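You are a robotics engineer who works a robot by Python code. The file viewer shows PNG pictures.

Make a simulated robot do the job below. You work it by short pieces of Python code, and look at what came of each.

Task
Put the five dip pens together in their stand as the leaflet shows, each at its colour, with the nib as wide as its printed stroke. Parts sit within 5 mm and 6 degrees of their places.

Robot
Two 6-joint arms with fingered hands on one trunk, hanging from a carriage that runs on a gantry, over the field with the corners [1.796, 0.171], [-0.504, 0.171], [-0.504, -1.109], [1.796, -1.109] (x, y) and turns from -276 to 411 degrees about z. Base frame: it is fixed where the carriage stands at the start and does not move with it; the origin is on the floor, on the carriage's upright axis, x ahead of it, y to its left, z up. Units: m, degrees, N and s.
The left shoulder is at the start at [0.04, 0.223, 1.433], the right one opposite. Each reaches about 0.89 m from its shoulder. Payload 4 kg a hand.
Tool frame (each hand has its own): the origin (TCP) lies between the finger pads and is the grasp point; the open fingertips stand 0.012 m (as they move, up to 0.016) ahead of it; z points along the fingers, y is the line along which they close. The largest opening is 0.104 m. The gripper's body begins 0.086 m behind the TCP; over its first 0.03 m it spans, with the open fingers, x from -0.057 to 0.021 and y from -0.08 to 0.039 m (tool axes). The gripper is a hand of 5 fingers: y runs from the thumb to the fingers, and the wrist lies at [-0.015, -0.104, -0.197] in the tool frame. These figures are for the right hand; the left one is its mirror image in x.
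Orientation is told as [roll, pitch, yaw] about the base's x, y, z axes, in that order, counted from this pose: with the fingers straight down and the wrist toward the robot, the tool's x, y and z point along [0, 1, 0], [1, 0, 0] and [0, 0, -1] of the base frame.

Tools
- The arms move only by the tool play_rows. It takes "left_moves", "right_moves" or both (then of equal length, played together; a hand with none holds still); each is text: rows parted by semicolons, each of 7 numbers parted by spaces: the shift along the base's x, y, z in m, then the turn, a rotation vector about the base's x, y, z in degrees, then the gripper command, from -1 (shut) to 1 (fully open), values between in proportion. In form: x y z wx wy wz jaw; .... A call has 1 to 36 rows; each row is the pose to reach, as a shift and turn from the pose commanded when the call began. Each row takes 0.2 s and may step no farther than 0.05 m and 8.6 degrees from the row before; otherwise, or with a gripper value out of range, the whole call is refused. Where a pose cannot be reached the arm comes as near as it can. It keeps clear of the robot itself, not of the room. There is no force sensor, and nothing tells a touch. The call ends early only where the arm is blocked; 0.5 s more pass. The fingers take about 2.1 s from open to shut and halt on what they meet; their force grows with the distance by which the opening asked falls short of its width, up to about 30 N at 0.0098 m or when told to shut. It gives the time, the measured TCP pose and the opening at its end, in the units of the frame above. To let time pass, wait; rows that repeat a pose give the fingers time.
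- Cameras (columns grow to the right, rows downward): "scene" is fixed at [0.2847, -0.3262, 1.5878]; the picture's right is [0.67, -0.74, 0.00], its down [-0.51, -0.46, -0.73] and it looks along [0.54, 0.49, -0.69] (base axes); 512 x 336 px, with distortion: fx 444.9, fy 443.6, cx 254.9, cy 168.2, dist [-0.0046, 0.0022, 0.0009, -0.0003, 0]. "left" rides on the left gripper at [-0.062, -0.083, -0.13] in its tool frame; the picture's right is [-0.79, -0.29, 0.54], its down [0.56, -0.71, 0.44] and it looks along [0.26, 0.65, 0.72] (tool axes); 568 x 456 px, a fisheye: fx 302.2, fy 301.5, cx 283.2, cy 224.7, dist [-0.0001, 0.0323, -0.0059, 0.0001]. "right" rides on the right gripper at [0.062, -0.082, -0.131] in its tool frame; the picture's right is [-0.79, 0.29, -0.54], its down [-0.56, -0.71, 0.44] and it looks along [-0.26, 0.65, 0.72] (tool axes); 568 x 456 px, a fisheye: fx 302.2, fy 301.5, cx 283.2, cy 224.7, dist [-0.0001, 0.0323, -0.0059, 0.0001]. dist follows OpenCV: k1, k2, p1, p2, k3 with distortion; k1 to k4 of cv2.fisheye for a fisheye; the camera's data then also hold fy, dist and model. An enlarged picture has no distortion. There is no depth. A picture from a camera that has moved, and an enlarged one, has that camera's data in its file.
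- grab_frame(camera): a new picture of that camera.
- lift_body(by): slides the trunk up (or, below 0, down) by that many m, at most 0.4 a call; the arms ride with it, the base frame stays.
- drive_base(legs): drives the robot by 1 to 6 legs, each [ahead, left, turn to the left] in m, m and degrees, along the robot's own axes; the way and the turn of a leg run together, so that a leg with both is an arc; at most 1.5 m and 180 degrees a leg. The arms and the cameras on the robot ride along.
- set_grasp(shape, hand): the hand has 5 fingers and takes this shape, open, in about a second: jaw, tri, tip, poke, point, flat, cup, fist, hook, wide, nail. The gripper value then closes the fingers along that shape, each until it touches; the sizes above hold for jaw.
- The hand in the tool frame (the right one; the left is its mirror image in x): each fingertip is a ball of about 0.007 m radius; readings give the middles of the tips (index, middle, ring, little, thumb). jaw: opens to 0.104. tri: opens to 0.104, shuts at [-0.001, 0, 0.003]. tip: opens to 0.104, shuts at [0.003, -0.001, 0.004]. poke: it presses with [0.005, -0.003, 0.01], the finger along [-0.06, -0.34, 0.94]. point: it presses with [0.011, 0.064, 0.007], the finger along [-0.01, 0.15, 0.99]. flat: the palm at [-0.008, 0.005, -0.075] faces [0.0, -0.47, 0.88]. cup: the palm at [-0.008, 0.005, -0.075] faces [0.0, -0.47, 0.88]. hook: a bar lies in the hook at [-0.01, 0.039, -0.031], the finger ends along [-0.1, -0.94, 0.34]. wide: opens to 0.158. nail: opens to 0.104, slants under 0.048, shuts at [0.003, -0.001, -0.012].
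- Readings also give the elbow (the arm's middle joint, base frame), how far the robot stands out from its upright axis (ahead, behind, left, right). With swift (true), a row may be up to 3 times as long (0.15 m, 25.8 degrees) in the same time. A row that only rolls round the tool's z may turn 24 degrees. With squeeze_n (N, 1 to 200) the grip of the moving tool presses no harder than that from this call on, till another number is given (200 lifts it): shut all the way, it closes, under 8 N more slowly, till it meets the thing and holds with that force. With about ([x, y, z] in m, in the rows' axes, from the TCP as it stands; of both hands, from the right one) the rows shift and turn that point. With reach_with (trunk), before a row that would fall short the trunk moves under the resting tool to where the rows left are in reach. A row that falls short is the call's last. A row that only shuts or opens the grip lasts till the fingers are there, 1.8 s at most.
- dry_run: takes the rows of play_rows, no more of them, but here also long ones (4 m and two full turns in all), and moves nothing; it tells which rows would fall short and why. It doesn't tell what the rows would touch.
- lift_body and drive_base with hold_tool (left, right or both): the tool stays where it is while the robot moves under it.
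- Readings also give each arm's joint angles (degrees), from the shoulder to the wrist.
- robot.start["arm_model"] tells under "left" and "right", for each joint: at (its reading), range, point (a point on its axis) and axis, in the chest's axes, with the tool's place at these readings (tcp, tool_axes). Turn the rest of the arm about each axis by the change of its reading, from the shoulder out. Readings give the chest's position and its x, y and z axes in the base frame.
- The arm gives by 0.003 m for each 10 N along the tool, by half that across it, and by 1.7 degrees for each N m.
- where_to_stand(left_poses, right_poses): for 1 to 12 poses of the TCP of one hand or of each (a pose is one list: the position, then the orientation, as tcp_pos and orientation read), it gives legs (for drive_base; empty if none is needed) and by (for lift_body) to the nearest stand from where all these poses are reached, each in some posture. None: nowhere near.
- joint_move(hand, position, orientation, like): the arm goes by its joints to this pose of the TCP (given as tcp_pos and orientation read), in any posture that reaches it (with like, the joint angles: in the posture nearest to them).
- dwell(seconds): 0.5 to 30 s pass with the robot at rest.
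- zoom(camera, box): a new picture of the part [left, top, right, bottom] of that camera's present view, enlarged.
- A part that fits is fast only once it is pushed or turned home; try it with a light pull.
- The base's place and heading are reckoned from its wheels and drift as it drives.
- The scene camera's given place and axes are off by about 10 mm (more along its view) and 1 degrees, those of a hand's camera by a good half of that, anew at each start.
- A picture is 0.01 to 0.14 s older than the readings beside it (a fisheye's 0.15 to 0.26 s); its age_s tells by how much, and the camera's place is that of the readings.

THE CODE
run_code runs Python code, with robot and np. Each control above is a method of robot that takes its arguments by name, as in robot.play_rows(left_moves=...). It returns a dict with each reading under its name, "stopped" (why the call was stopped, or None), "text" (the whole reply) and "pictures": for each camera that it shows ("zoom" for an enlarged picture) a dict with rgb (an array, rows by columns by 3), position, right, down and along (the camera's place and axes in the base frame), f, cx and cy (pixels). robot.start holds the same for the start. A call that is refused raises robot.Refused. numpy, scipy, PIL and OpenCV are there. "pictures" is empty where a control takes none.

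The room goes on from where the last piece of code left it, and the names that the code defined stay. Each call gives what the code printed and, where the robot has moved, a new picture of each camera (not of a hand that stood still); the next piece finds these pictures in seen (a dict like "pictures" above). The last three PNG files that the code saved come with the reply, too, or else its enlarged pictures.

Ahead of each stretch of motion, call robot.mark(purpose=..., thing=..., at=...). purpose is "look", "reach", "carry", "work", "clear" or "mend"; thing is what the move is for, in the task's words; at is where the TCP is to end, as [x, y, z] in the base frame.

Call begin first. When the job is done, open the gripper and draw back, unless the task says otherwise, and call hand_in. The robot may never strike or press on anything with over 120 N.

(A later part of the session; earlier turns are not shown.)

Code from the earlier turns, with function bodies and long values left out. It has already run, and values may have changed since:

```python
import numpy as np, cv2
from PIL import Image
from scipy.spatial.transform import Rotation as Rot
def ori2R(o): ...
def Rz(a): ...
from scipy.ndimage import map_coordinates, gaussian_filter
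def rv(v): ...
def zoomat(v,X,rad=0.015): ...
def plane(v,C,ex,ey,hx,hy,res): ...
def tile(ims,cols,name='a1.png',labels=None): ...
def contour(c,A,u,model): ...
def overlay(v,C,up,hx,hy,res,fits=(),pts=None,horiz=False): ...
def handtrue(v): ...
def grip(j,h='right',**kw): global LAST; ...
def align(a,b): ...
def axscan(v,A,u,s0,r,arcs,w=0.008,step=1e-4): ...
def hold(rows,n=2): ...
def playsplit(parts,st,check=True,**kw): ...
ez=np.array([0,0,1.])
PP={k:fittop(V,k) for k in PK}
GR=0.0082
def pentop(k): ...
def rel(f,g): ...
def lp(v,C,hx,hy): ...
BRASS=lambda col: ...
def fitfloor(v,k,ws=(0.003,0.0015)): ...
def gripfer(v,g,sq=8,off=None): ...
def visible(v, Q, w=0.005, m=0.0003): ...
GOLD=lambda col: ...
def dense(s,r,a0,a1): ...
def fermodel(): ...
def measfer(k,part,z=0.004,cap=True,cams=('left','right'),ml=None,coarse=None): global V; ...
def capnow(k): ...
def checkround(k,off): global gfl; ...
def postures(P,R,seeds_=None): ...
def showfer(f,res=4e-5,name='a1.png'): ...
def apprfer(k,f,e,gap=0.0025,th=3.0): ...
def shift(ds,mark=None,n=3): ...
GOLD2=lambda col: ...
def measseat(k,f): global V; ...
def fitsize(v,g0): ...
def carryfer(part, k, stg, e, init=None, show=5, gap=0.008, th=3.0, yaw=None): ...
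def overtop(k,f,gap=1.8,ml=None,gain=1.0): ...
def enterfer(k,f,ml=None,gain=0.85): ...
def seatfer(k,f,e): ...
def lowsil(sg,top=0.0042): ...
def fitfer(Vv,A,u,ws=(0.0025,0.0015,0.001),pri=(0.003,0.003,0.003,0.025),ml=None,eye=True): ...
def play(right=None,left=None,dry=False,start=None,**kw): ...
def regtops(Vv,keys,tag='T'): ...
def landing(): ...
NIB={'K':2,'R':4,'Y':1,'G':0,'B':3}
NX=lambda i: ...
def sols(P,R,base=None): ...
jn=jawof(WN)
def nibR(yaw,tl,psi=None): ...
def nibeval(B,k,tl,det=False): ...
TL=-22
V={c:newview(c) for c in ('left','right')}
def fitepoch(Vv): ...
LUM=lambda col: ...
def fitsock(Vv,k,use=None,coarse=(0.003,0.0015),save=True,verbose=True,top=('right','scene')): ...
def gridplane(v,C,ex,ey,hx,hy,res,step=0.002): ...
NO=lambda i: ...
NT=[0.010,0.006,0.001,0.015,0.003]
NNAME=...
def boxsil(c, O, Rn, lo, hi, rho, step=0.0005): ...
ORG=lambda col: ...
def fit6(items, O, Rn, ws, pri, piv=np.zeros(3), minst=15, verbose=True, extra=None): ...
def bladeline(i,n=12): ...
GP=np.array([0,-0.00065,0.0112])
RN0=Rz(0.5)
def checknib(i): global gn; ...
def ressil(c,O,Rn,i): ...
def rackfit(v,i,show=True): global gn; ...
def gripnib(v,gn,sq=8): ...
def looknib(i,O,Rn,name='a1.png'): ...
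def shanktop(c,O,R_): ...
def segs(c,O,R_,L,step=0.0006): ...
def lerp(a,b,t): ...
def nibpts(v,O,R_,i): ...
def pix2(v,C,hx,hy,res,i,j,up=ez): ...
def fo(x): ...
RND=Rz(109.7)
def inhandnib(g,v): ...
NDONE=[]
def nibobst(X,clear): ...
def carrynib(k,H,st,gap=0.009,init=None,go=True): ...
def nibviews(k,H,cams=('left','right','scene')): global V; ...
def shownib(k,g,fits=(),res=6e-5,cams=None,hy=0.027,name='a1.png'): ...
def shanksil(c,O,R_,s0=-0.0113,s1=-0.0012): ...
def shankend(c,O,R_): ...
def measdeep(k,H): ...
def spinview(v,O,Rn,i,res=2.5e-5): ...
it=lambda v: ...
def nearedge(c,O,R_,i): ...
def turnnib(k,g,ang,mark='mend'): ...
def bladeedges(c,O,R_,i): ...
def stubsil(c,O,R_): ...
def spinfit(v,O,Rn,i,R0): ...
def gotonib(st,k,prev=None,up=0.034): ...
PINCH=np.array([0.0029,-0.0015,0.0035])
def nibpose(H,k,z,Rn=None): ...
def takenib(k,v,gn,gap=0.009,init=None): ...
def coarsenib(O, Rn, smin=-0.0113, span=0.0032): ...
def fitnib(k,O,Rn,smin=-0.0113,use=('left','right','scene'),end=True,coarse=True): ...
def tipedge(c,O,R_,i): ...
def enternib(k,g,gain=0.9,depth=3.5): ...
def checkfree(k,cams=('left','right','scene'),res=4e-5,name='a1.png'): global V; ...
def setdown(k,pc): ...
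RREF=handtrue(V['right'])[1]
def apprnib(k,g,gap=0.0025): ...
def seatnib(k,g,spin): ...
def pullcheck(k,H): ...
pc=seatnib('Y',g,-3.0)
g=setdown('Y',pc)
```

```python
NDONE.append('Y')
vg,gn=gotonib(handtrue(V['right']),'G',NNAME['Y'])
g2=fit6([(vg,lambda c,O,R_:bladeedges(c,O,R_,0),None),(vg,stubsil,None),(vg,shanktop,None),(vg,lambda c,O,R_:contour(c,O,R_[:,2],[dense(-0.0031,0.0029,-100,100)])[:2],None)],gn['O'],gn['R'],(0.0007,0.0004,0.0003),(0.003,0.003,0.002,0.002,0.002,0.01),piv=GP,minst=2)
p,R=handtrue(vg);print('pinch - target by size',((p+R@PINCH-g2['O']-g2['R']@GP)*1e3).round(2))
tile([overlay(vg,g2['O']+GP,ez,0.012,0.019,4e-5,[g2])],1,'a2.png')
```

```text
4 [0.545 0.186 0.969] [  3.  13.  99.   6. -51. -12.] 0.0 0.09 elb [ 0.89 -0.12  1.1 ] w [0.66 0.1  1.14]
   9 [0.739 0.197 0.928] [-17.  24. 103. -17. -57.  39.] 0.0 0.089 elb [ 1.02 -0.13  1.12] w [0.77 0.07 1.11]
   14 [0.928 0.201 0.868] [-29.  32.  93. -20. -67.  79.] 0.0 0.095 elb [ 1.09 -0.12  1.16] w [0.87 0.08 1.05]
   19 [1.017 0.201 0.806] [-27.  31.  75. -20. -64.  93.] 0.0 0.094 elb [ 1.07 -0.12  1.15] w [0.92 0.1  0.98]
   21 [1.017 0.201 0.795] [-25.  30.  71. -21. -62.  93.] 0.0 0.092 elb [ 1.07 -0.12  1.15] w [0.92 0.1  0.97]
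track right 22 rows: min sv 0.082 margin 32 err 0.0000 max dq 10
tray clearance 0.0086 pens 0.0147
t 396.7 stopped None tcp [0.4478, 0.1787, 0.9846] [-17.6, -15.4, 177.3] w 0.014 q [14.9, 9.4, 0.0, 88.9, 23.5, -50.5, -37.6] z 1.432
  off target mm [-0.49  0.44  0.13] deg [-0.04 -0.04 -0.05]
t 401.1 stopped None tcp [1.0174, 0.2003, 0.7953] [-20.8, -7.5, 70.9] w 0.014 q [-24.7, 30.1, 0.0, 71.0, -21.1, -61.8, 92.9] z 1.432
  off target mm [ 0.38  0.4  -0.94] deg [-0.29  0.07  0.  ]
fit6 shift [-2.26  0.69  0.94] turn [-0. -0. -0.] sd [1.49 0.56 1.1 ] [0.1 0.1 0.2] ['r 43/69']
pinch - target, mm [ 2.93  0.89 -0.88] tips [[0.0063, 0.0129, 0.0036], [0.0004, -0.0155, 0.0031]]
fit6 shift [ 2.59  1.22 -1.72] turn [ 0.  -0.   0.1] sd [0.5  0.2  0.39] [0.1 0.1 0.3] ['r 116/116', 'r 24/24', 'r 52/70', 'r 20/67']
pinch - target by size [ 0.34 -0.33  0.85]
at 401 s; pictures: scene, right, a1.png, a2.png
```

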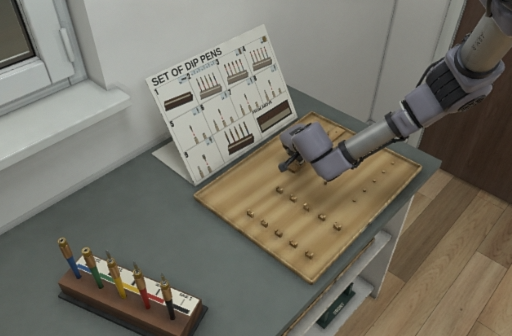

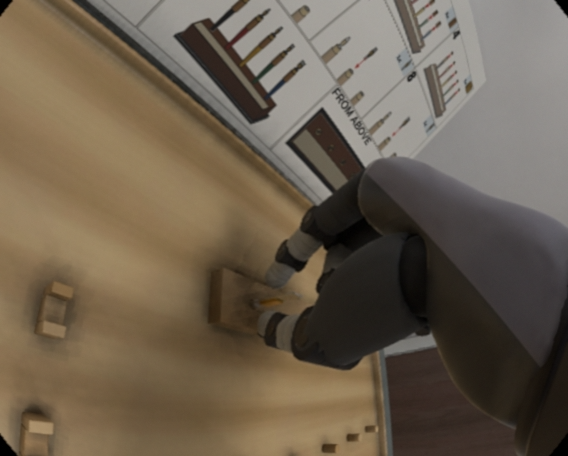

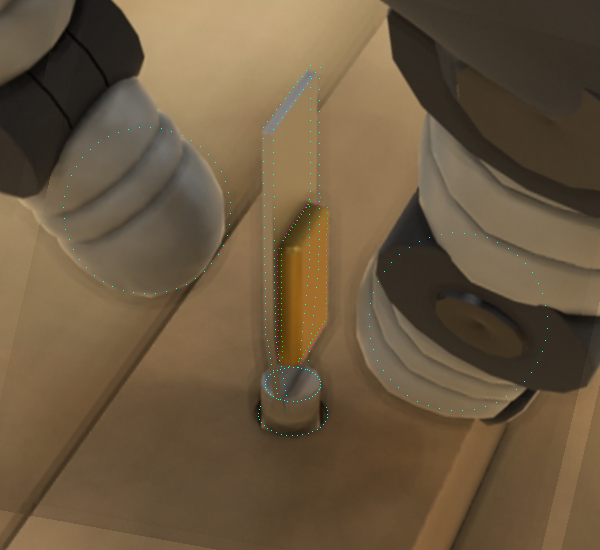

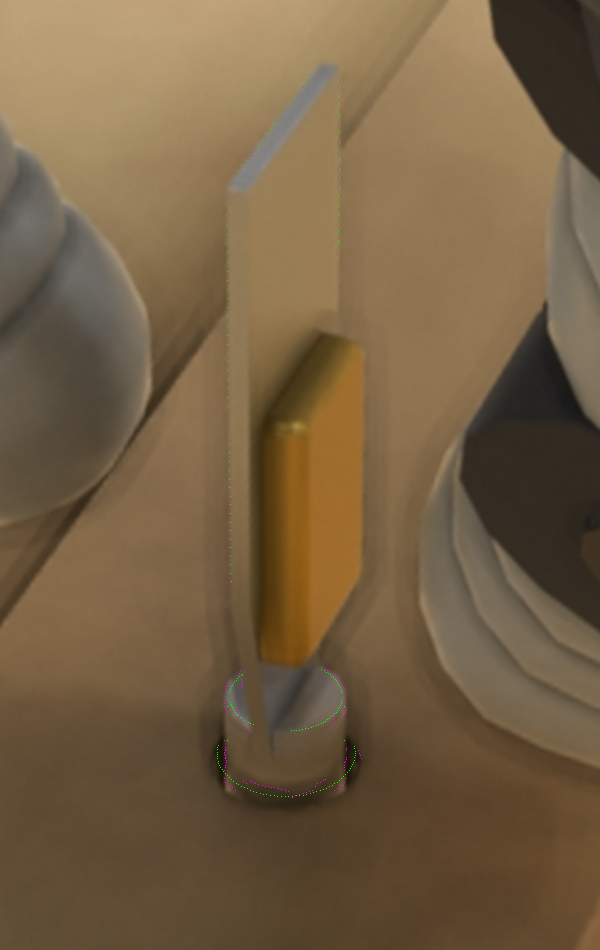

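```python
gm=dict(O=0.8*g2['O']+0.2*gn['O'],R=g2['R'])
HEXP=dict(O=np.array([6.0,-3.6,14.0])*1e-3,R=rv(np.radians([5.8,-1.3,-8.4]))@nibR(90.5,TL).T@RN0);SPIN=3.0
O_,Rn_=takenib('G',vg,gm)
gs=fitsock(V,'G',coarse=None)
g=fitnib('G',O_,Rn_);shownib('G',g)
```

```text
4 [0.979 0.205 0.852] [-30.  35.  88. -17. -69.  87.] 0.0 0.095 elb [ 1.09 -0.11  1.17] w [0.9  0.09 1.03]
   9 [0.796 0.221 0.925] [-20.  30. 101. -18. -62.  53.] 0.0 0.093 elb [ 1.04 -0.11  1.14] w [0.8  0.09 1.1 ]
   14 [0.604 0.23  0.969] [  0.  20.  98.  -0. -51.   6.] 0.0 0.089 elb [ 0.93 -0.09  1.11] w [0.7  0.12 1.14]
   19 [0.431 0.232 0.981] [ 23.  13.  76.  30. -46. -43.] 0.0 0.077 elb [ 0.8  -0.06  1.13] w [0.58 0.18 1.14]
   24 [0.431 0.232 0.967] [ 23.  12.  73.  31. -44. -44.] 0.0 0.073 elb [ 0.8  -0.06  1.13] w [0.58 0.18 1.12]
track right 25 rows: min sv 0.073 margin 35 err 0.0001 max dq 11
pen clearance 0.0219
over the rack [[1.016, 0.198, 0.789], [1.007, 0.199, 0.807], [0.978, 0.201, 0.824], [0.942, 0.205, 0.839]]
t 402.7 stopped None tcp [1.0171, 0.2005, 0.7954] [-20.7, -7.5, 70.9] w 0.0019 q [-24.4, 29.9, 0.0, 70.7, -21.3, -61.8, 92.9] z 1.432
  off target mm [-0.32  1.24  0.41] deg [-0.02 -0.05  0.06]
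[[0.0064, 0.0034, 0.0027], [-0.0008, -0.0088, 0.0028]]
t 407.8 stopped None tcp [0.4312, 0.2329, 0.9681] [-17.9, -16.3, 176.8] w 0.0012 q [23.3, 12.5, 0.0, 73.3, 31.0, -43.7, -44.5] z 1.432
  off target mm [-1.5   1.64  0.52] deg [ 0.09  0.13 -0.05]
[[0.0064, 0.0034, 0.0027], [0.0004, -0.0077, 0.002]]
  registered [('left', (6, 0.05), ['tK', 'sK', 'sR', 'sY', 'sG', 'e0']), ('right', (10, 0.07), ['tY', 'sY', 'tG', 'sG', 'tB', 'sB', 'e2', 'e3', 'e4', 'e5'])]
fit A [0.4297 0.23   0.769 ] u [0.0005 0.0037 1.    ] sd mm [0.04 0.07 0.08] deg [0.05 0.09] dr [ 0.01 -0.02  0.02  0.03  0.06] ['l 35/74', 'r 42/74', 's 23/74', 'r 71/119', 's 119/119']
   G top moved mm [-0.03 -0.04  0.05] lean [0.03 0.21]
    left shift -0.25 lean 3.0
    right shift -0.75 lean 3.0
fit6 shift [ 0.   -0.03 -0.04] turn [ 0.8 -1.1  2.5] sd [0.05 0.06 0.05] [0.1 0.4 0.5] ['l 30/30', 'r 30/30', 's 3/18', 'r 38/70', 'l 27/27', 'r 27/27', 'r 50/52', 'r 30/31']
end - top mm [-1.26 -0.11 10.53] turn (width, normal, axis) [ 4.3 -2.   5.4] | in hand [ 6.2 -3.4 12.6] [ 0.8 -1.  -9.2]
at 408 s; pictures: scene, right, a1.png
```

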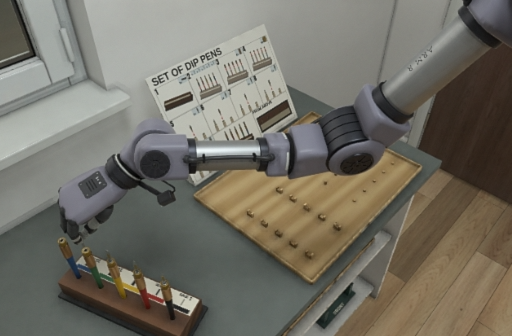

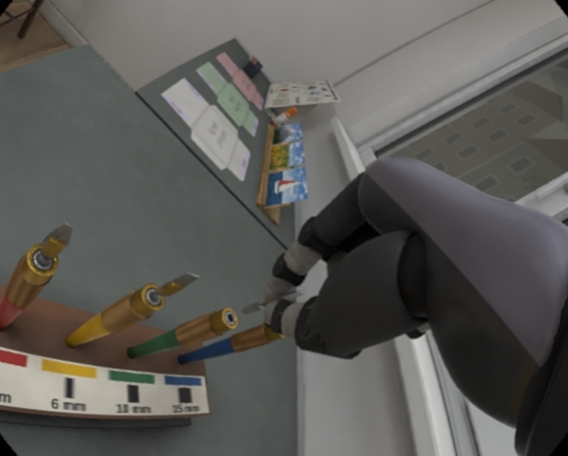

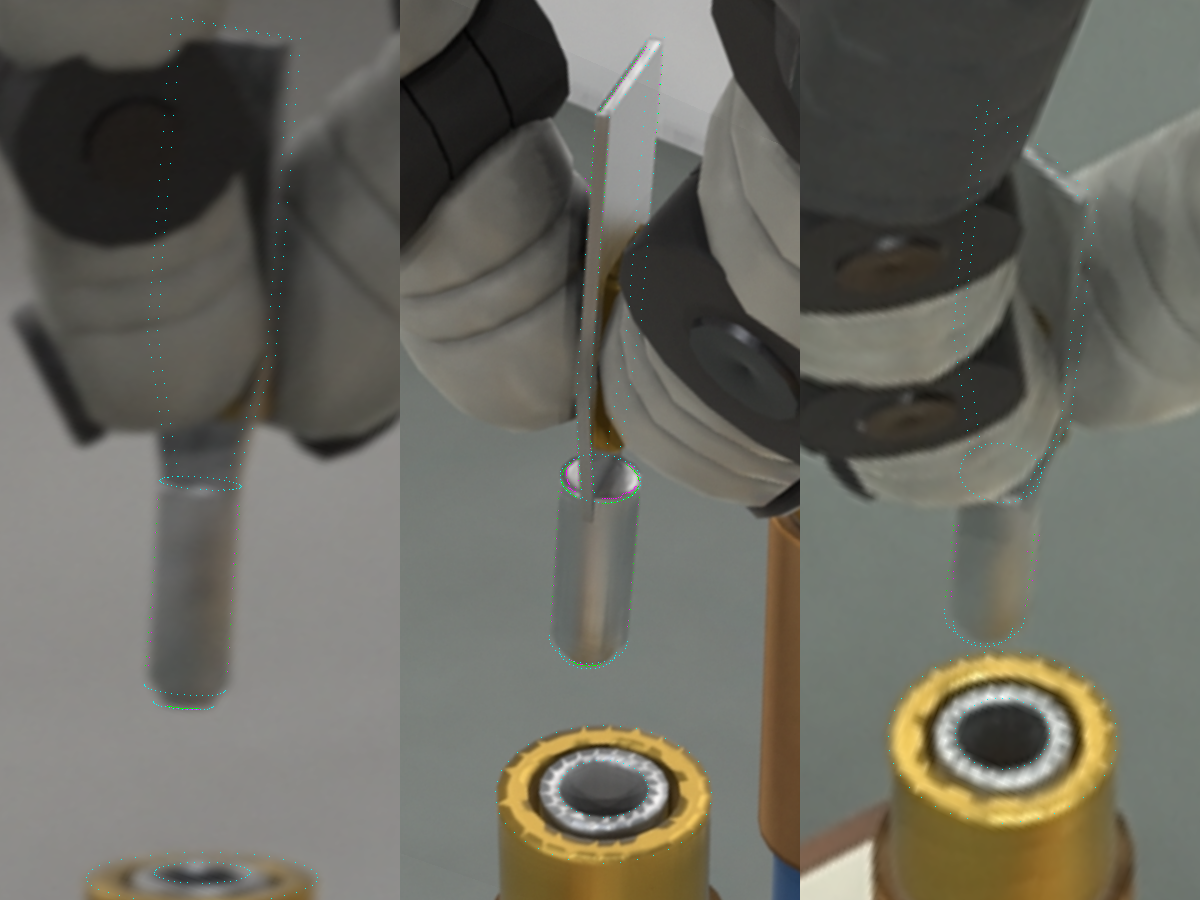

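```python
NREL=RREF.T@Rz(0.4)@RND[:,1]
def relspin(R):
    n=RND.T@R@NREL;return float(np.degrees(np.arctan2(-n[0],n[1])))
print([round(relspin(ori2R(o)),1) for o in ([-16,-16.2,173.7],[-16.2,-16.1,179.7],[-18.8,-15.9,-178.9],[-17.6,-15.4,177.3])])
def apprnib(k,g,gap=0.0025,spin=None):
    st=handtrue(V['right']);H=g['H'];u=PP[k]['u']+ez;u/=np.linalg.norm(u);Rn=align(g['R'][:,2],u)@g['R']
    if spin is not None: Rn=Rz(spin-g['turn'][2])@Rn
    playsplit([(None,hold([(*nibpose(H,k,gap+0.003,Rn),-1),(*nibpose(H,k,gap,Rn),-1)],3))],st)
    O,Rn=nibviews(k,H);g=fitnib(k,O,Rn,coarse=True,end=False);shownib(k,g);print('expected turn after release',round(relspin(handtrue(V['right'])[1]),1));return g
g=apprnib('G',g,spin=4.0)
```

```text
[-6.3, -0.3, 0.4, -3.1]
t 408.9 stopped None tcp [0.4313, 0.2325, 0.9592] [-18.0, -11.3, 175.7] w 0.0012 q [25.5, 10.5, 0.0, 70.1, 24.3, -46.4, -41.8] z 1.432
  off target mm [ 1.01 -0.85 -0.62] deg [-0.08 -0.24  0.11]
  registered [('left', (6, 0.03), ['tK', 'sK', 'sR', 'sY', 'sG', 'e0']), ('right', (11, 0.15), ['sR', 'tY', 'sY', 'tG', 'sG', 'tB', 'sB', 'e2', 'e3', 'e4', 'e5'])]
    left shift -0.30 lean -1.0
    right shift 0.00 lean 0.5
fit6 shift [-0.   -0.01  0.07] turn [ 0.2 -2.  -0.2] sd [0.05 0.07 0.13] [0.2 0.7 0.5] ['l 30/30', 'r 30/30', 's 9/18', 'r 49/70', 'r 50/51', 'r 31/31']
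end - top mm [ 0.7  -0.17  2.18] turn (width, normal, axis) [-0.3  0.6  3.9] | in hand [ 5.9 -3.2 12.9] [ 1.2 -0.5 -9.1]
expected turn after release -4.9
at 409 s; pictures: scene, right, a1.png
```

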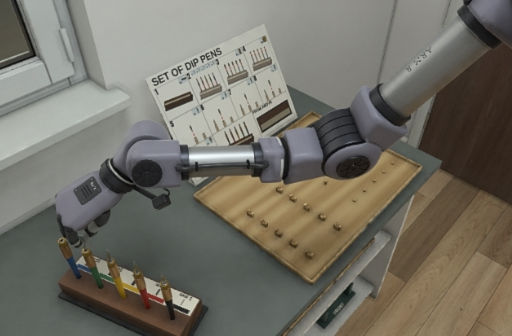

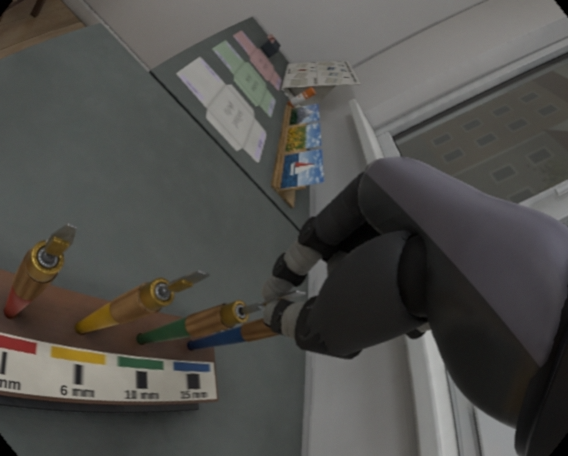

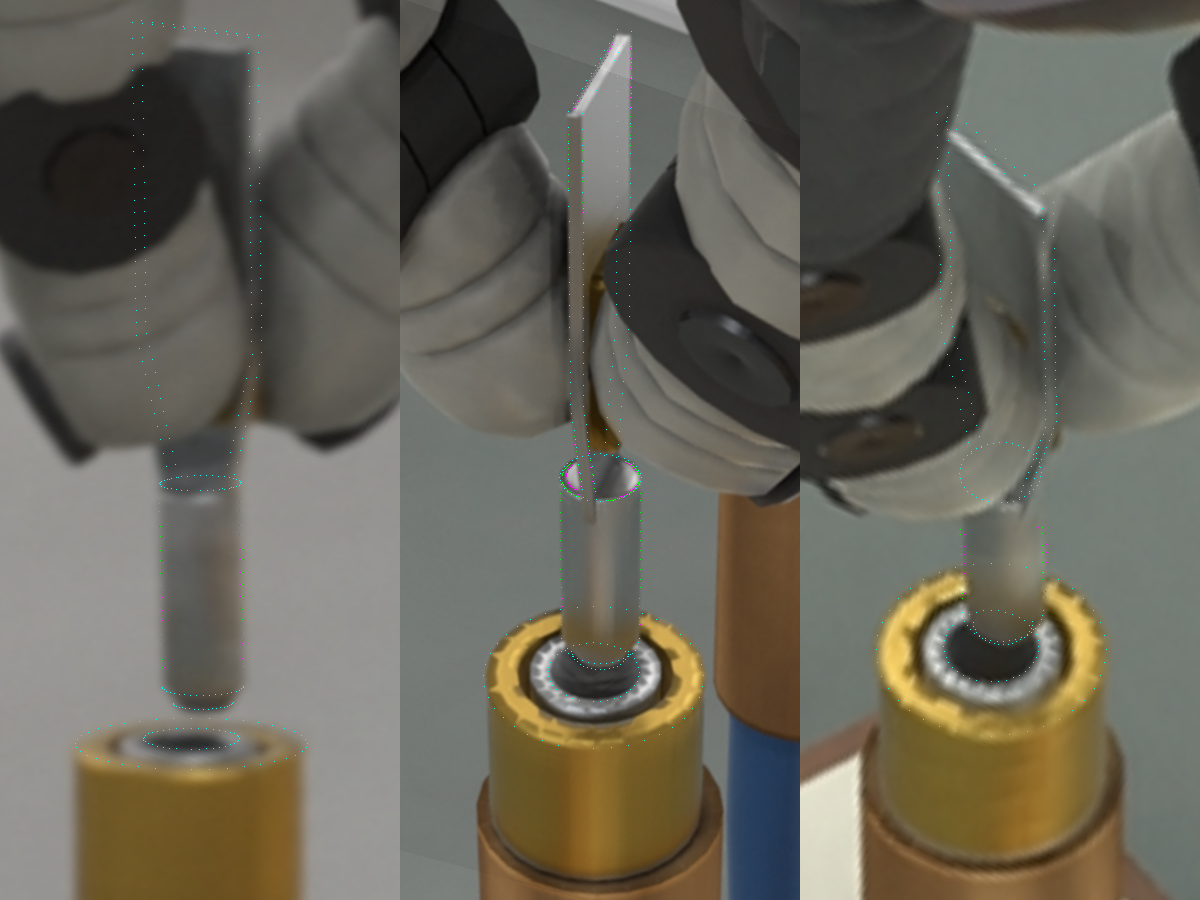

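```python
g,gs=enternib('G',g)
```

```text
t 410.2 stopped None tcp [0.4291, 0.2323, 0.9542] [-18.0, -11.2, 175.7] w 0.0012 q [25.7, 10.4, 0.0, 69.1, 24.4, -45.7, -42.3] z 1.432
  off target mm [-1.36  0.05  1.61] deg [ 0.05 -0.    0.04]
  registered [('left', (6, 0.04), ['tK', 'sK', 'sR', 'sY', 'sG', 'e0']), ('right', (10, 0.08), ['tY', 'sY', 'tG', 'sG', 'tB', 'sB', 'e2', 'e3', 'e4', 'e5'])]
fit6 shift [-0.08  0.04  0.05] turn [ 0.7 -2.5  0. ] sd [0.07 0.1  0.14] [0.2 0.7 0.5] ['l 18/18', 'r 18/18', 'r 49/70', 'r 50/52', 'r 31/31']
end - top mm [-0.21 -0.27 -2.26] turn (width, normal, axis) [-0.3  0.2  3.9] | in hand [ 6.  -3.3 12.8] [ 0.9 -0.9 -9.1]
   G top moved mm [-0.08  0.33 -0.26] lean [-0.3  -0.18]
at 410 s; pictures: scene, right, a1.png
```

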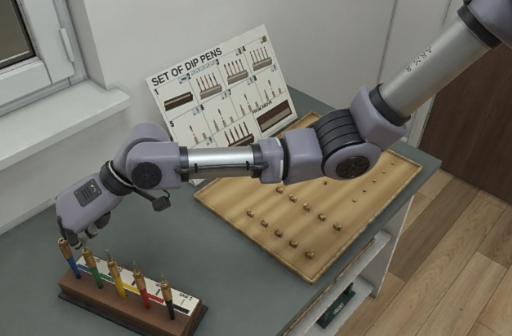

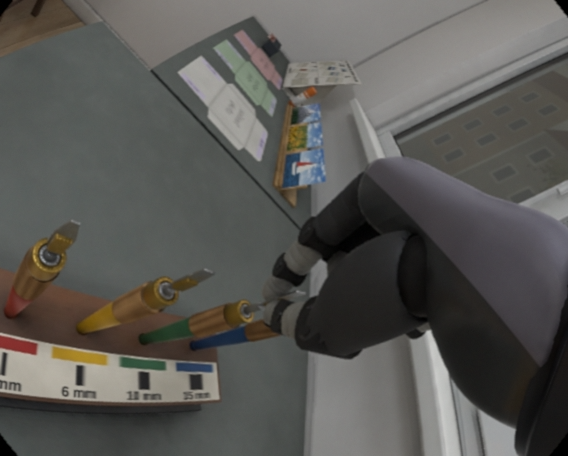

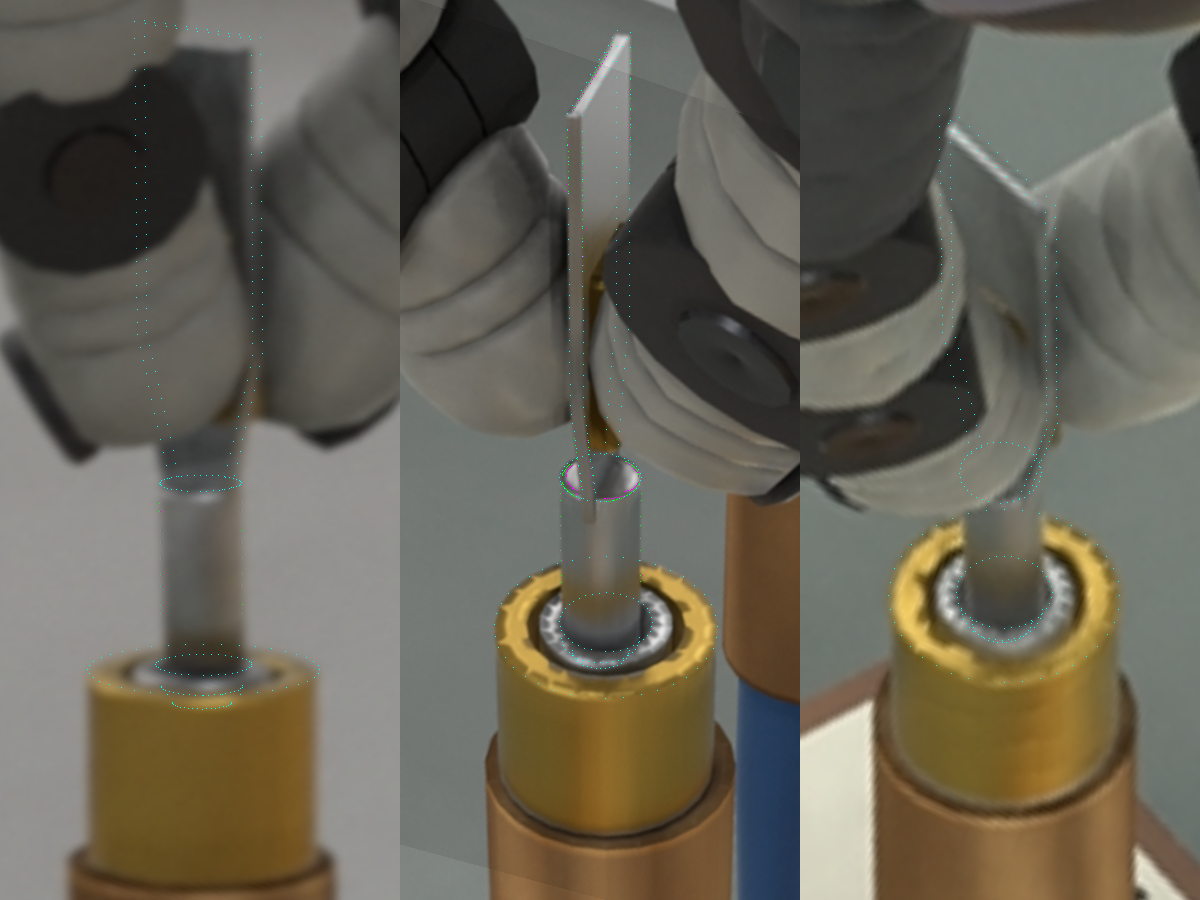

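```python
pc=seatnib('G',g,0.0);print(relspin(handtrue(V['right'])[1]))
```

```text
t 412.7 stopped None tcp [0.4309, 0.2333, 0.9485] [-18.0, -11.2, 175.7] w 0.0022 q [25.8, 10.3, 0.0, 68.0, 24.7, -44.8, -42.8] z 1.432
  off target mm [-1.63 -0.43 -1.85] deg [-0.04 -0.02  0.09]
  registered [('left', (6, 0.04), ['tK', 'sK', 'sR', 'sY', 'sG', 'e0']), ('right', (11, 0.09), ['sR', 'tY', 'sY', 'tG', 'sG', 'tB', 'sB', 'e2', 'e3', 'e4', 'e5'])]
   G top moved mm [-0.37 -0.83 -0.27] lean [-0.44 -0.73]
pen lifted mm [1.6 1.5] | shank top over resting pen top, by the hand [-0.37 -0.53  5.3 ]
fit6 shift [-0.24 -0.    0.11] turn [ 0.4 -0.  -6.6] sd [0.2  0.24 0.22] [0.2 0.3 0.5] ['r 29/70', 'r 50/52', 'r 29/31', 'r 24/24']
gripped turn [-0.3 -0.5 -2.6]
-4.882765979854984
at 413 s; pictures: scene, right, a1.png
```

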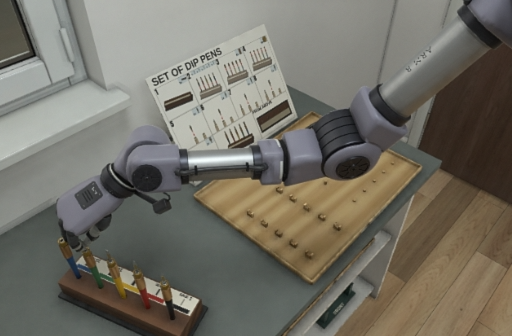

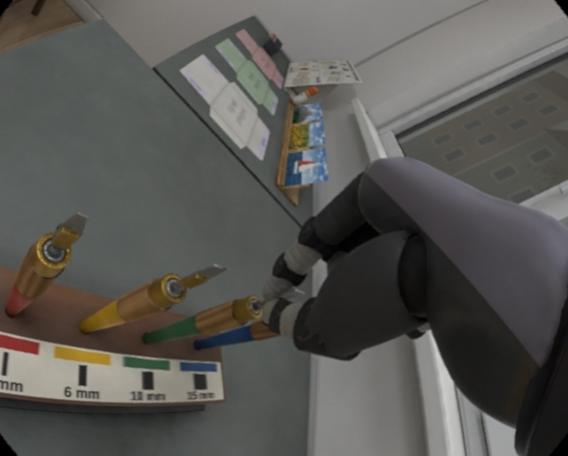

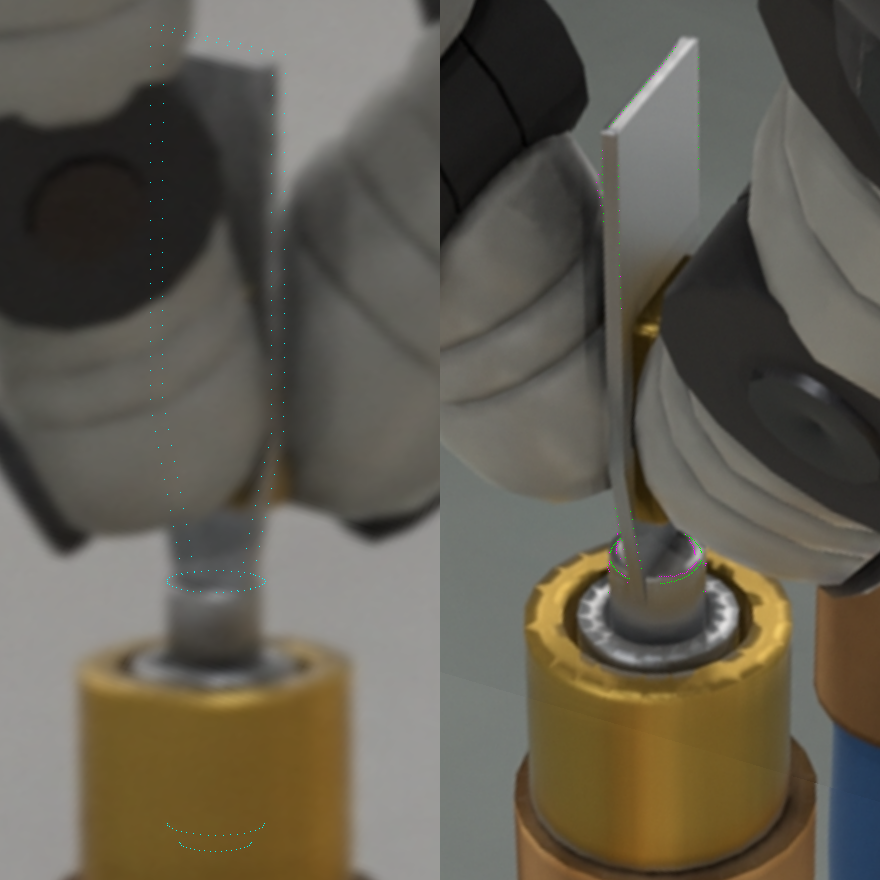

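```python
def setdown(k,pc,ang):
    o=pc['off']*1e-3;z=(pc['up']+0.0)*1e-3;st=handtrue(V['right']);C=pc['C']
    rows=[(C+Rz(ang*a)@(st[0]-C)-[b*o[0],b*o[1],c*z],Rz(ang*a)@st[1],-1) for a,b,c in [(0.5,0.3,0.1),(1,0.6,0.4),(1,0.7,1.0)]]
    playsplit([(None,hold(rows,1))],st)
    robot.mark(purpose='clear',thing=NNAME[k],at=(pentop(k)+[0,0,0.05]).tolist());grip(jn)
    return checkfree(k)
g=setdown('G',pc,4.5)
```

```text
t 413.6 stopped None tcp [0.4294, 0.2343, 0.9468] [-18.0, -11.5, -179.9] w 0.0018 q [26.7, 11.9, 0.0, 66.9, 31.6, -46.1, -49.8] z 1.432
  off target mm [-0.47  2.49  0.44] deg [-0.05  0.29 -0.06]
t 415.1 stopped None tcp [0.4295, 0.2341, 0.9467] [-17.9, -11.6, 180.0] w 0.0166 q [26.6, 11.9, 0.0, 66.9, 31.5, -46.2, -49.8] z 1.432
  tips [[0.006, 0.0128, 0.004], [-0.0101, -0.0039, -0.0474], [-0.0007, -0.0151, 0.0017]]
  registered [('left', (6, 0.06), ['tK', 'sK', 'sR', 'sY', 'sG', 'e0']), ('right', (10, 0.07), ['tY', 'sY', 'tG', 'sG', 'tB', 'sB', 'e2', 'e3', 'e4', 'e5'])]
   G top moved mm [ 0.85 -0.32 -0.26] lean [0.28 0.01]
fit6 shift [ 0.05 -0.08 -0.14] turn [ 0.1 -0.   0.6] sd [0.19 0.2  0.18] [0.2 0.3 0.4] ['r 116/116', 'r 24/24']
turn [ 0.2 -0.2  3.4]
free nib: top of shank over pen top [-0.1   0.1   3.74]
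at 415 s; pictures: scene, right, a1.png
```

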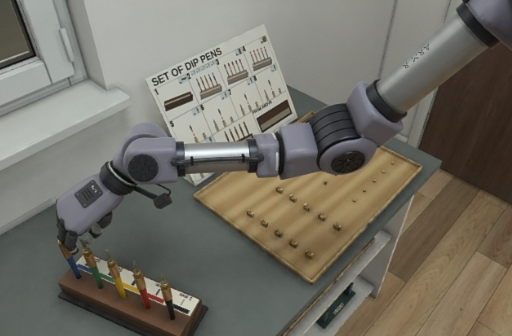

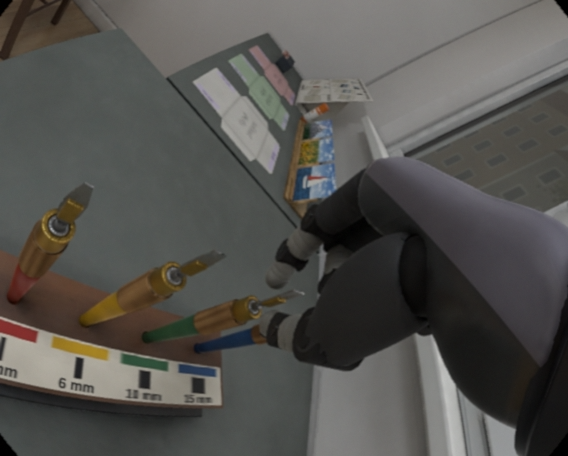

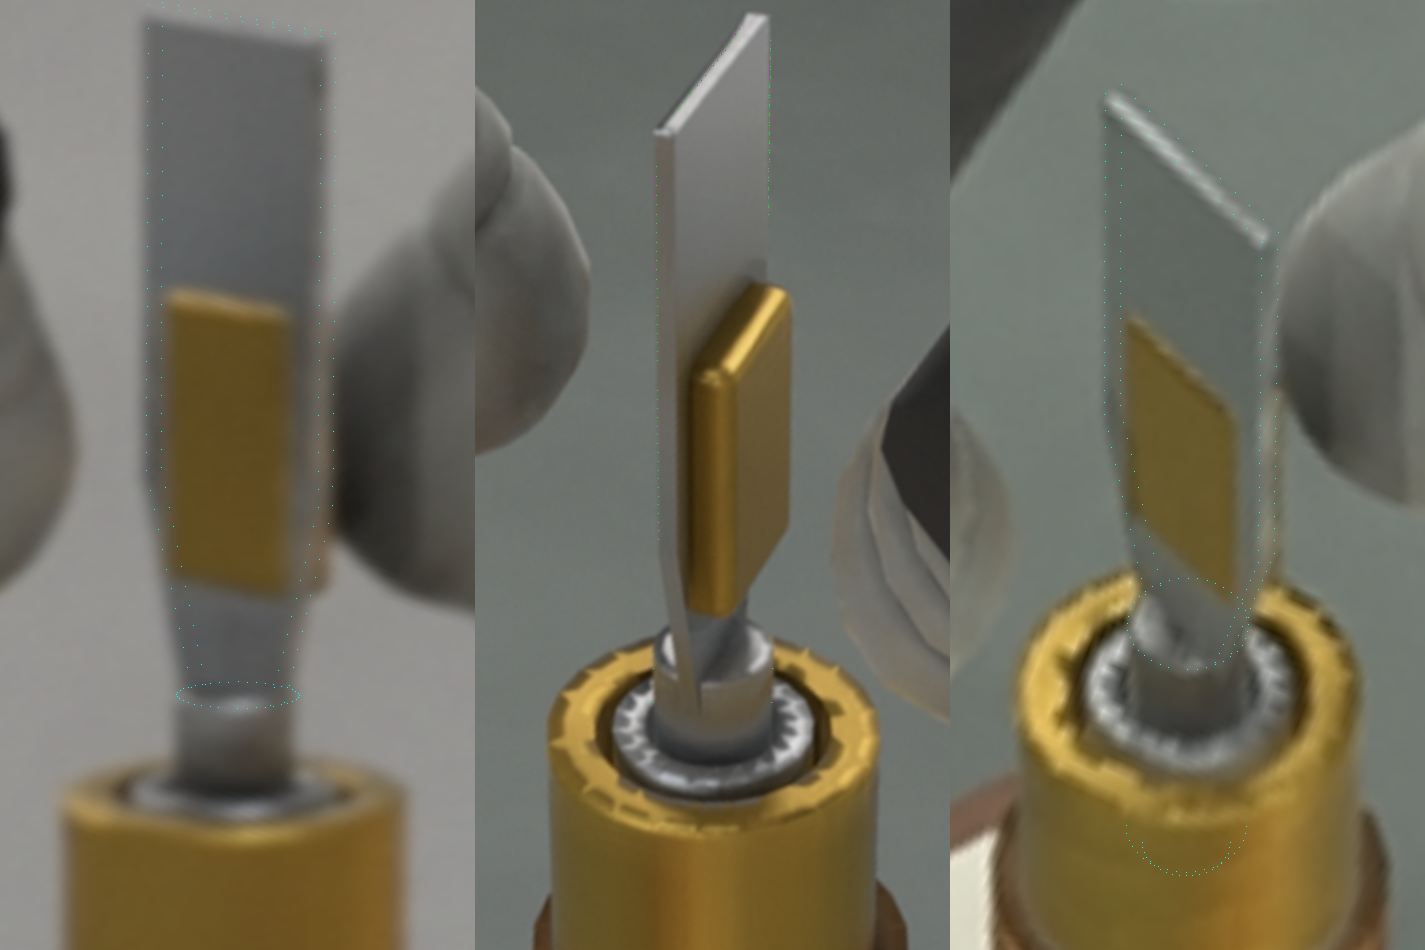

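```python
def tipangle(v,k,O,show=None):
    # direction of the bright top edge of a nib, seen in the level plane at its height
    i=NIB[k];C=O+PP[k]['u']*0.0268;zoomat(v,C,0.012);res=4e-5;h=NT[i]/2+0.002
    im=plane(v,C,RND[:,0],RND[:,1],h,0.003,res).astype(float).mean(2);im=gaussian_filter(im,(1.5,4))
    xs=np.arange(-h,h,res)[:im.shape[1]];ys=np.arange(0.003,-0.003,-res)[:im.shape[0]];m=np.abs(xs)<NT[i]/2-0.0008
    y=[]
    for j in np.where(m)[0]:
        col=im[:,j];a=col.argmax();w=np.clip(col-(col.max()+np.median(col))/2,0,None)*(np.abs(ys-ys[a])<0.0009);y.append((w@ys)/w.sum())
    p=np.polyfit(xs[m],y,1);return np.degrees(np.arctan(p[0])),np.std(y-np.polyval(p,xs[m]))*1e3
for c in ('scene','right'): print(c,np.round(tipangle(V[c],'G',g['O']),2))
Image.new('RGB',(8,8)).save('a1.png')
```

```text
scene [11.77  0.51]
right [2.93 0.04]
at 415 s; pictures: a1.png
```

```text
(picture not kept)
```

```python
def tipangle(v,k,O,ims=None):
    i=NIB[k];C=O+PP[k]['u']*0.0266;zoomat(v,C,0.012);res=4e-5;h=NT[i]/2+0.002
    rgb=plane(v,C,RND[:,0],RND[:,1],h,0.003,res);im=gaussian_filter(rgb.astype(float).mean(2),(1.5,4))
    xs=np.arange(-h,h,res)[:im.shape[1]];ys=np.arange(0.003,-0.003,-res)[:im.shape[0]]
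    c0=im[:,np.abs(xs)<0.001].mean(1);band=np.abs(ys)<0.0015;y0=ys[band][c0[band].argmax()];band=np.abs(ys-y0)<0.001
    prof=im[np.abs(ys-y0)<0.0005].max(0);on=(prof>(np.median(im)+np.median(prof[np.abs(xs)<0.002]))/2);xc=(xs[on].min()+xs[on].max())/2 if on.any() else 0
    m=np.abs(xs-np.clip(xc,-0.001,0.001))<NT[i]/2-0.0011;y=[]
    for j in np.where(m)[0]:
        col=im[band,j];w=np.clip(col-(col.max()+col.min())/2,0,None);y.append((w@ys[band])/w.sum())
    p=np.polyfit(xs[m],y,1)
    if ims is not None: ims.append(rgb)
    return np.degrees(np.arctan(p[0])),np.std(y-np.polyval(p,xs[m]))*1e3
ims=[]
for c in ('scene','right'): print(c,np.round(tipangle(V[c],'G',g['O'],ims),2))
tile([np.kron(x,np.ones((2,2,1),np.uint8)) for x in ims],1)
```

```text
scene [3.64 0.02]
right [3.31 0.01]
at 415 s; pictures: a1.png
```

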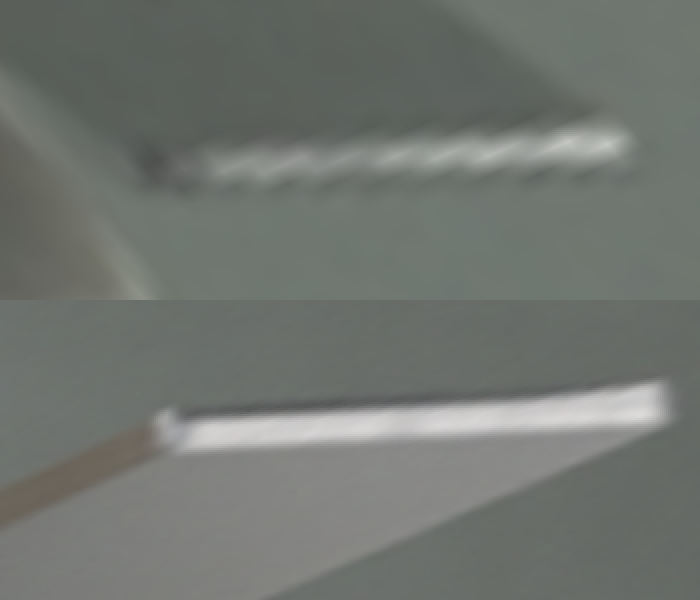

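```python
NDONE.append('G')
vg,gn=gotonib(handtrue(V['right']),'B',NNAME['G'])
g2=fit6([(vg,lambda c,O,R_:bladeedges(c,O,R_,3),None),(vg,stubsil,None),(vg,shanktop,None)],gn['O'],gn['R'],(0.0007,0.0004,0.0003),(0.001,0.001,0.001,0.002,0.002,0.01),piv=GP,minst=2)
p,R=handtrue(vg);print('pinch - target by size',((p+R@PINCH-g2['O']-g2['R']@GP)*1e3).round(2))
```

```text
4 [0.528 0.234 0.969] [ 12.  17.  89.  17. -51. -22.] 0.0 0.088 elb [ 0.86 -0.07  1.12] w [0.65 0.16 1.14]
   9 [0.724 0.232 0.941] [-14.  30. 102.  -5. -53.  26.] 0.0 0.089 elb [ 1.02 -0.09  1.14] w [0.78 0.11 1.12]
   14 [0.917 0.223 0.9  ] [-37.  43.  99. -15. -57.  72.] 0.0 0.077 elb [ 1.12 -0.08  1.21] w [0.9  0.09 1.08]
   19 [1.108 0.208 0.85 ] [-48.  46.  82. -13. -54. 103.] 0.0 0.083 elb [ 1.16 -0.09  1.25] w [1.03 0.1  1.03]
   24 [1.161 0.202 0.797] [-38.  39.  63. -18. -45. 106.] 0.0 0.071 elb [ 1.13 -0.11  1.2 ] w [1.07 0.1  0.97]
   25 [1.161 0.202 0.795] [-38.  38.  62. -18. -45. 106.] 0.0 0.071 elb [ 1.13 -0.11  1.2 ] w [1.07 0.1  0.97]
track right 26 rows: min sv 0.071 margin 18 err 0.0000 max dq 10
tray clearance 0.0086 pens 0.011
t 416.2 stopped None tcp [0.4293, 0.2334, 0.9837] [-17.9, -11.6, 180.0] w 0.0165 q [26.1, 12.5, 0.0, 73.7, 29.4, -51.5, -45.7] z 1.432
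  off target mm [ 0.02 -0.29  1.32] deg [ 0.04 -0.01  0.06]
t 421.4 stopped None tcp [1.1614, 0.2023, 0.7958] [-20.7, -7.8, 71.1] w 0.0165 q [-38.0, 38.2, 0.0, 62.3, -18.6, -44.6, 105.7] z 1.432
  off target mm [-0.57  0.12  0.63] deg [ 0.01 -0.18  0.15]
fit6 shift [-0.24  2.8   0.27] turn [-0.  -0.   0.1] sd [0.09 0.07 0.15] [0.1 0.1 0.1] ['r 43/85', 'r 105/119', 'r 108/119']
pinch - target, mm [-0.02 -1.49  1.35] tips [[0.006, 0.0128, 0.004], [-0.0007, -0.0151, 0.0017]]
fit6 shift [ 0.46  0.45 -0.03] turn [-0. -0.  0.] sd [0.46 0.19 0.33] [0.1 0.1 0.2] ['r 138/138', 'r 24/24', 'r 43/70']
pinch - target by size [-0.48 -1.94  1.38]
at 421 s; pictures: scene, right, a1.png
```

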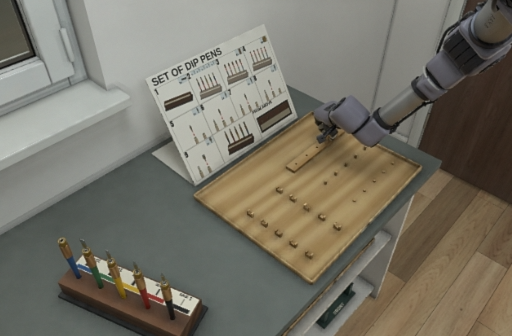

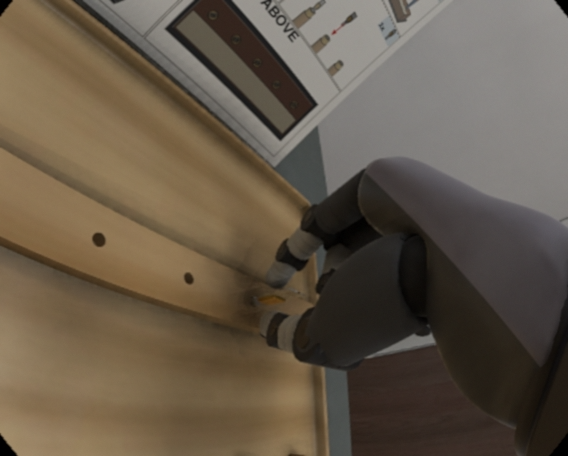

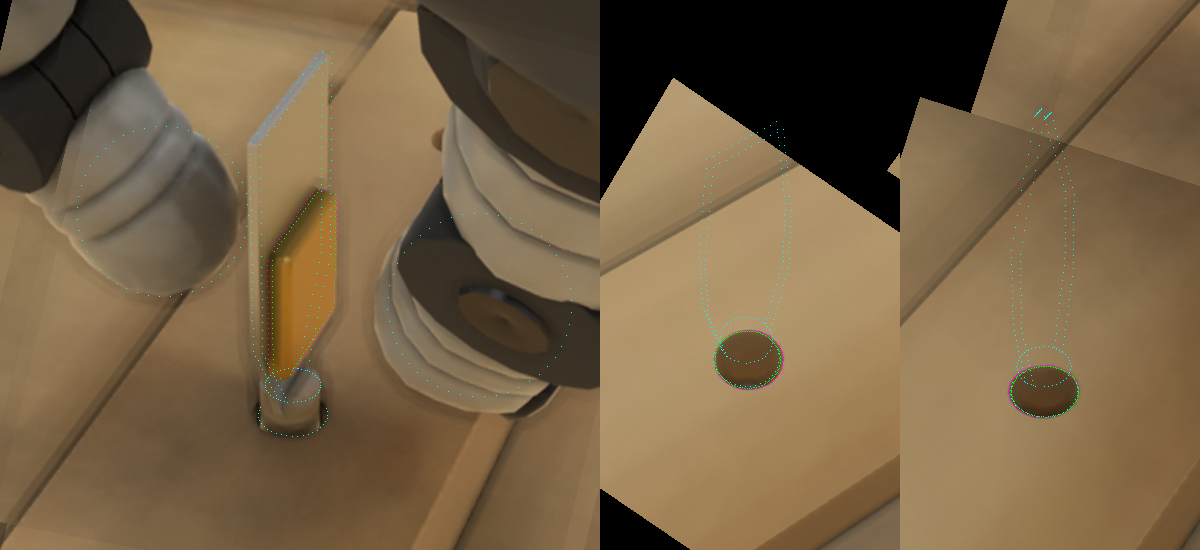

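```python
gm=dict(O=0.5*g2['O']+0.5*gn['O'],R=g2['R'])
HEXP=dict(O=np.array([6.0,-3.5,13.7])*1e-3,R=rv(np.radians([3.5,-1.0,-8.6]))@nibR(90.5,TL).T@RN0);SPIN=4.0
O_,Rn_=takenib('B',vg,gm)
gs=fitsock(V,'B',coarse=None)
g=fitnib('B',O_,Rn_);shownib('B',g)
```

```text
4 [1.122 0.211 0.849] [-47.  46.  80. -13. -53. 105.] 0.0 0.083 elb [ 1.16 -0.09  1.25] w [1.04 0.1  1.02]
   9 [0.935 0.241 0.909] [-38.  47.  98. -13. -58.  77.] 0.0 0.073 elb [ 1.13 -0.06  1.23] w [0.9  0.11 1.09]
   14 [0.743 0.264 0.954] [-14.  35. 100.  -5. -53.  34.] 0.0 0.087 elb [ 1.03 -0.06  1.15] w [0.79 0.14 1.13]
   19 [0.546 0.28  0.975] [ 13.  21.  84.  16. -48. -15.] 0.0 0.084 elb [ 0.87 -0.05  1.13] w [0.66 0.19 1.15]
   24 [0.411 0.285 0.971] [ 36.  14.  55.  36. -42. -52.] 0.0 0.062 elb [ 0.75 -0.02  1.18] w [0.56 0.23 1.13]
   28 [0.411 0.285 0.967] [ 36.  14.  54.  36. -41. -53.] 0.0001 0.061 elb [ 0.75 -0.02  1.18] w [0.56 0.23 1.13]
track right 29 rows: min sv 0.061 margin 19 err 0.0001 max dq 11
pen clearance 0.0218
over the rack [[1.16, 0.201, 0.79], [1.151, 0.203, 0.807], [1.121, 0.208, 0.821], [1.085, 0.214, 0.833]]
t 422.9 stopped None tcp [1.1602, 0.2042, 0.7947] [-20.7, -7.8, 71.1] w 0.0001 q [-37.4, 38.2, 0.0, 61.6, -18.7, -44.2, 105.5] z 1.432
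  off target mm [ 1.04 -0.04 -0.12] deg [-0.01  0.08 -0.  ]
[[0.0061, 0.0047, 0.0043], [-0.0012, -0.0079, 0.0035]]
t 428.8 stopped None tcp [0.4122, 0.285, 0.9664] [-18.0, -14.2, 177.1] w 0.0001 q [35.7, 14.0, 0.0, 54.3, 36.5, -41.4, -53.5] z 1.432
  off target mm [ 0.69 -1.13 -0.32] deg [ 0.02  0.09 -0.01]
[[0.0061, 0.0047, 0.0043], [-0.0021, -0.0069, 0.0028]]
  registered [('left', (6, 0.03), ['tK', 'sK', 'sR', 'sY', 'sG', 'e0']), ('right', (7, 0.07), ['tG', 'sG', 'tB', 'sB', 'e3', 'e4', 'e5'])]
fit A [0.4106 0.2827 0.7689] u [0.0023 0.0037 1.    ] sd mm [0.04 0.08 0.08] deg [0.04 0.09] dr [ 0.11 -0.    0.01 -0.04  0.03] ['l 36/74', 'r 41/74', 's 57/74', 'r 54/119', 's 115/119']
   B top moved mm [-0.   -0.09  0.05] lean [0.13 0.21]
    left shift 1.20 lean -5.0
    right shift 0.95 lean -5.5
fit6 shift [ 0.01  0.01 -0.01] turn [ 0.1 -1.1  2. ] sd [0.05 0.07 0.06] [0.2 0.5 0.4] ['l 27/30', 'r 30/30', 's 9/18', 'r 44/70', 'l 27/27', 'r 4/27', 'r 35/54', 'r 23/41']
end - top mm [ 3.08 -1.04  8.67] turn (width, normal, axis) [-5.6  3.1  5.8] | in hand [ 5.7 -3.9 13.4] [  9.1   0.1 -12.3]
at 429 s; pictures: scene, right, a1.png
```

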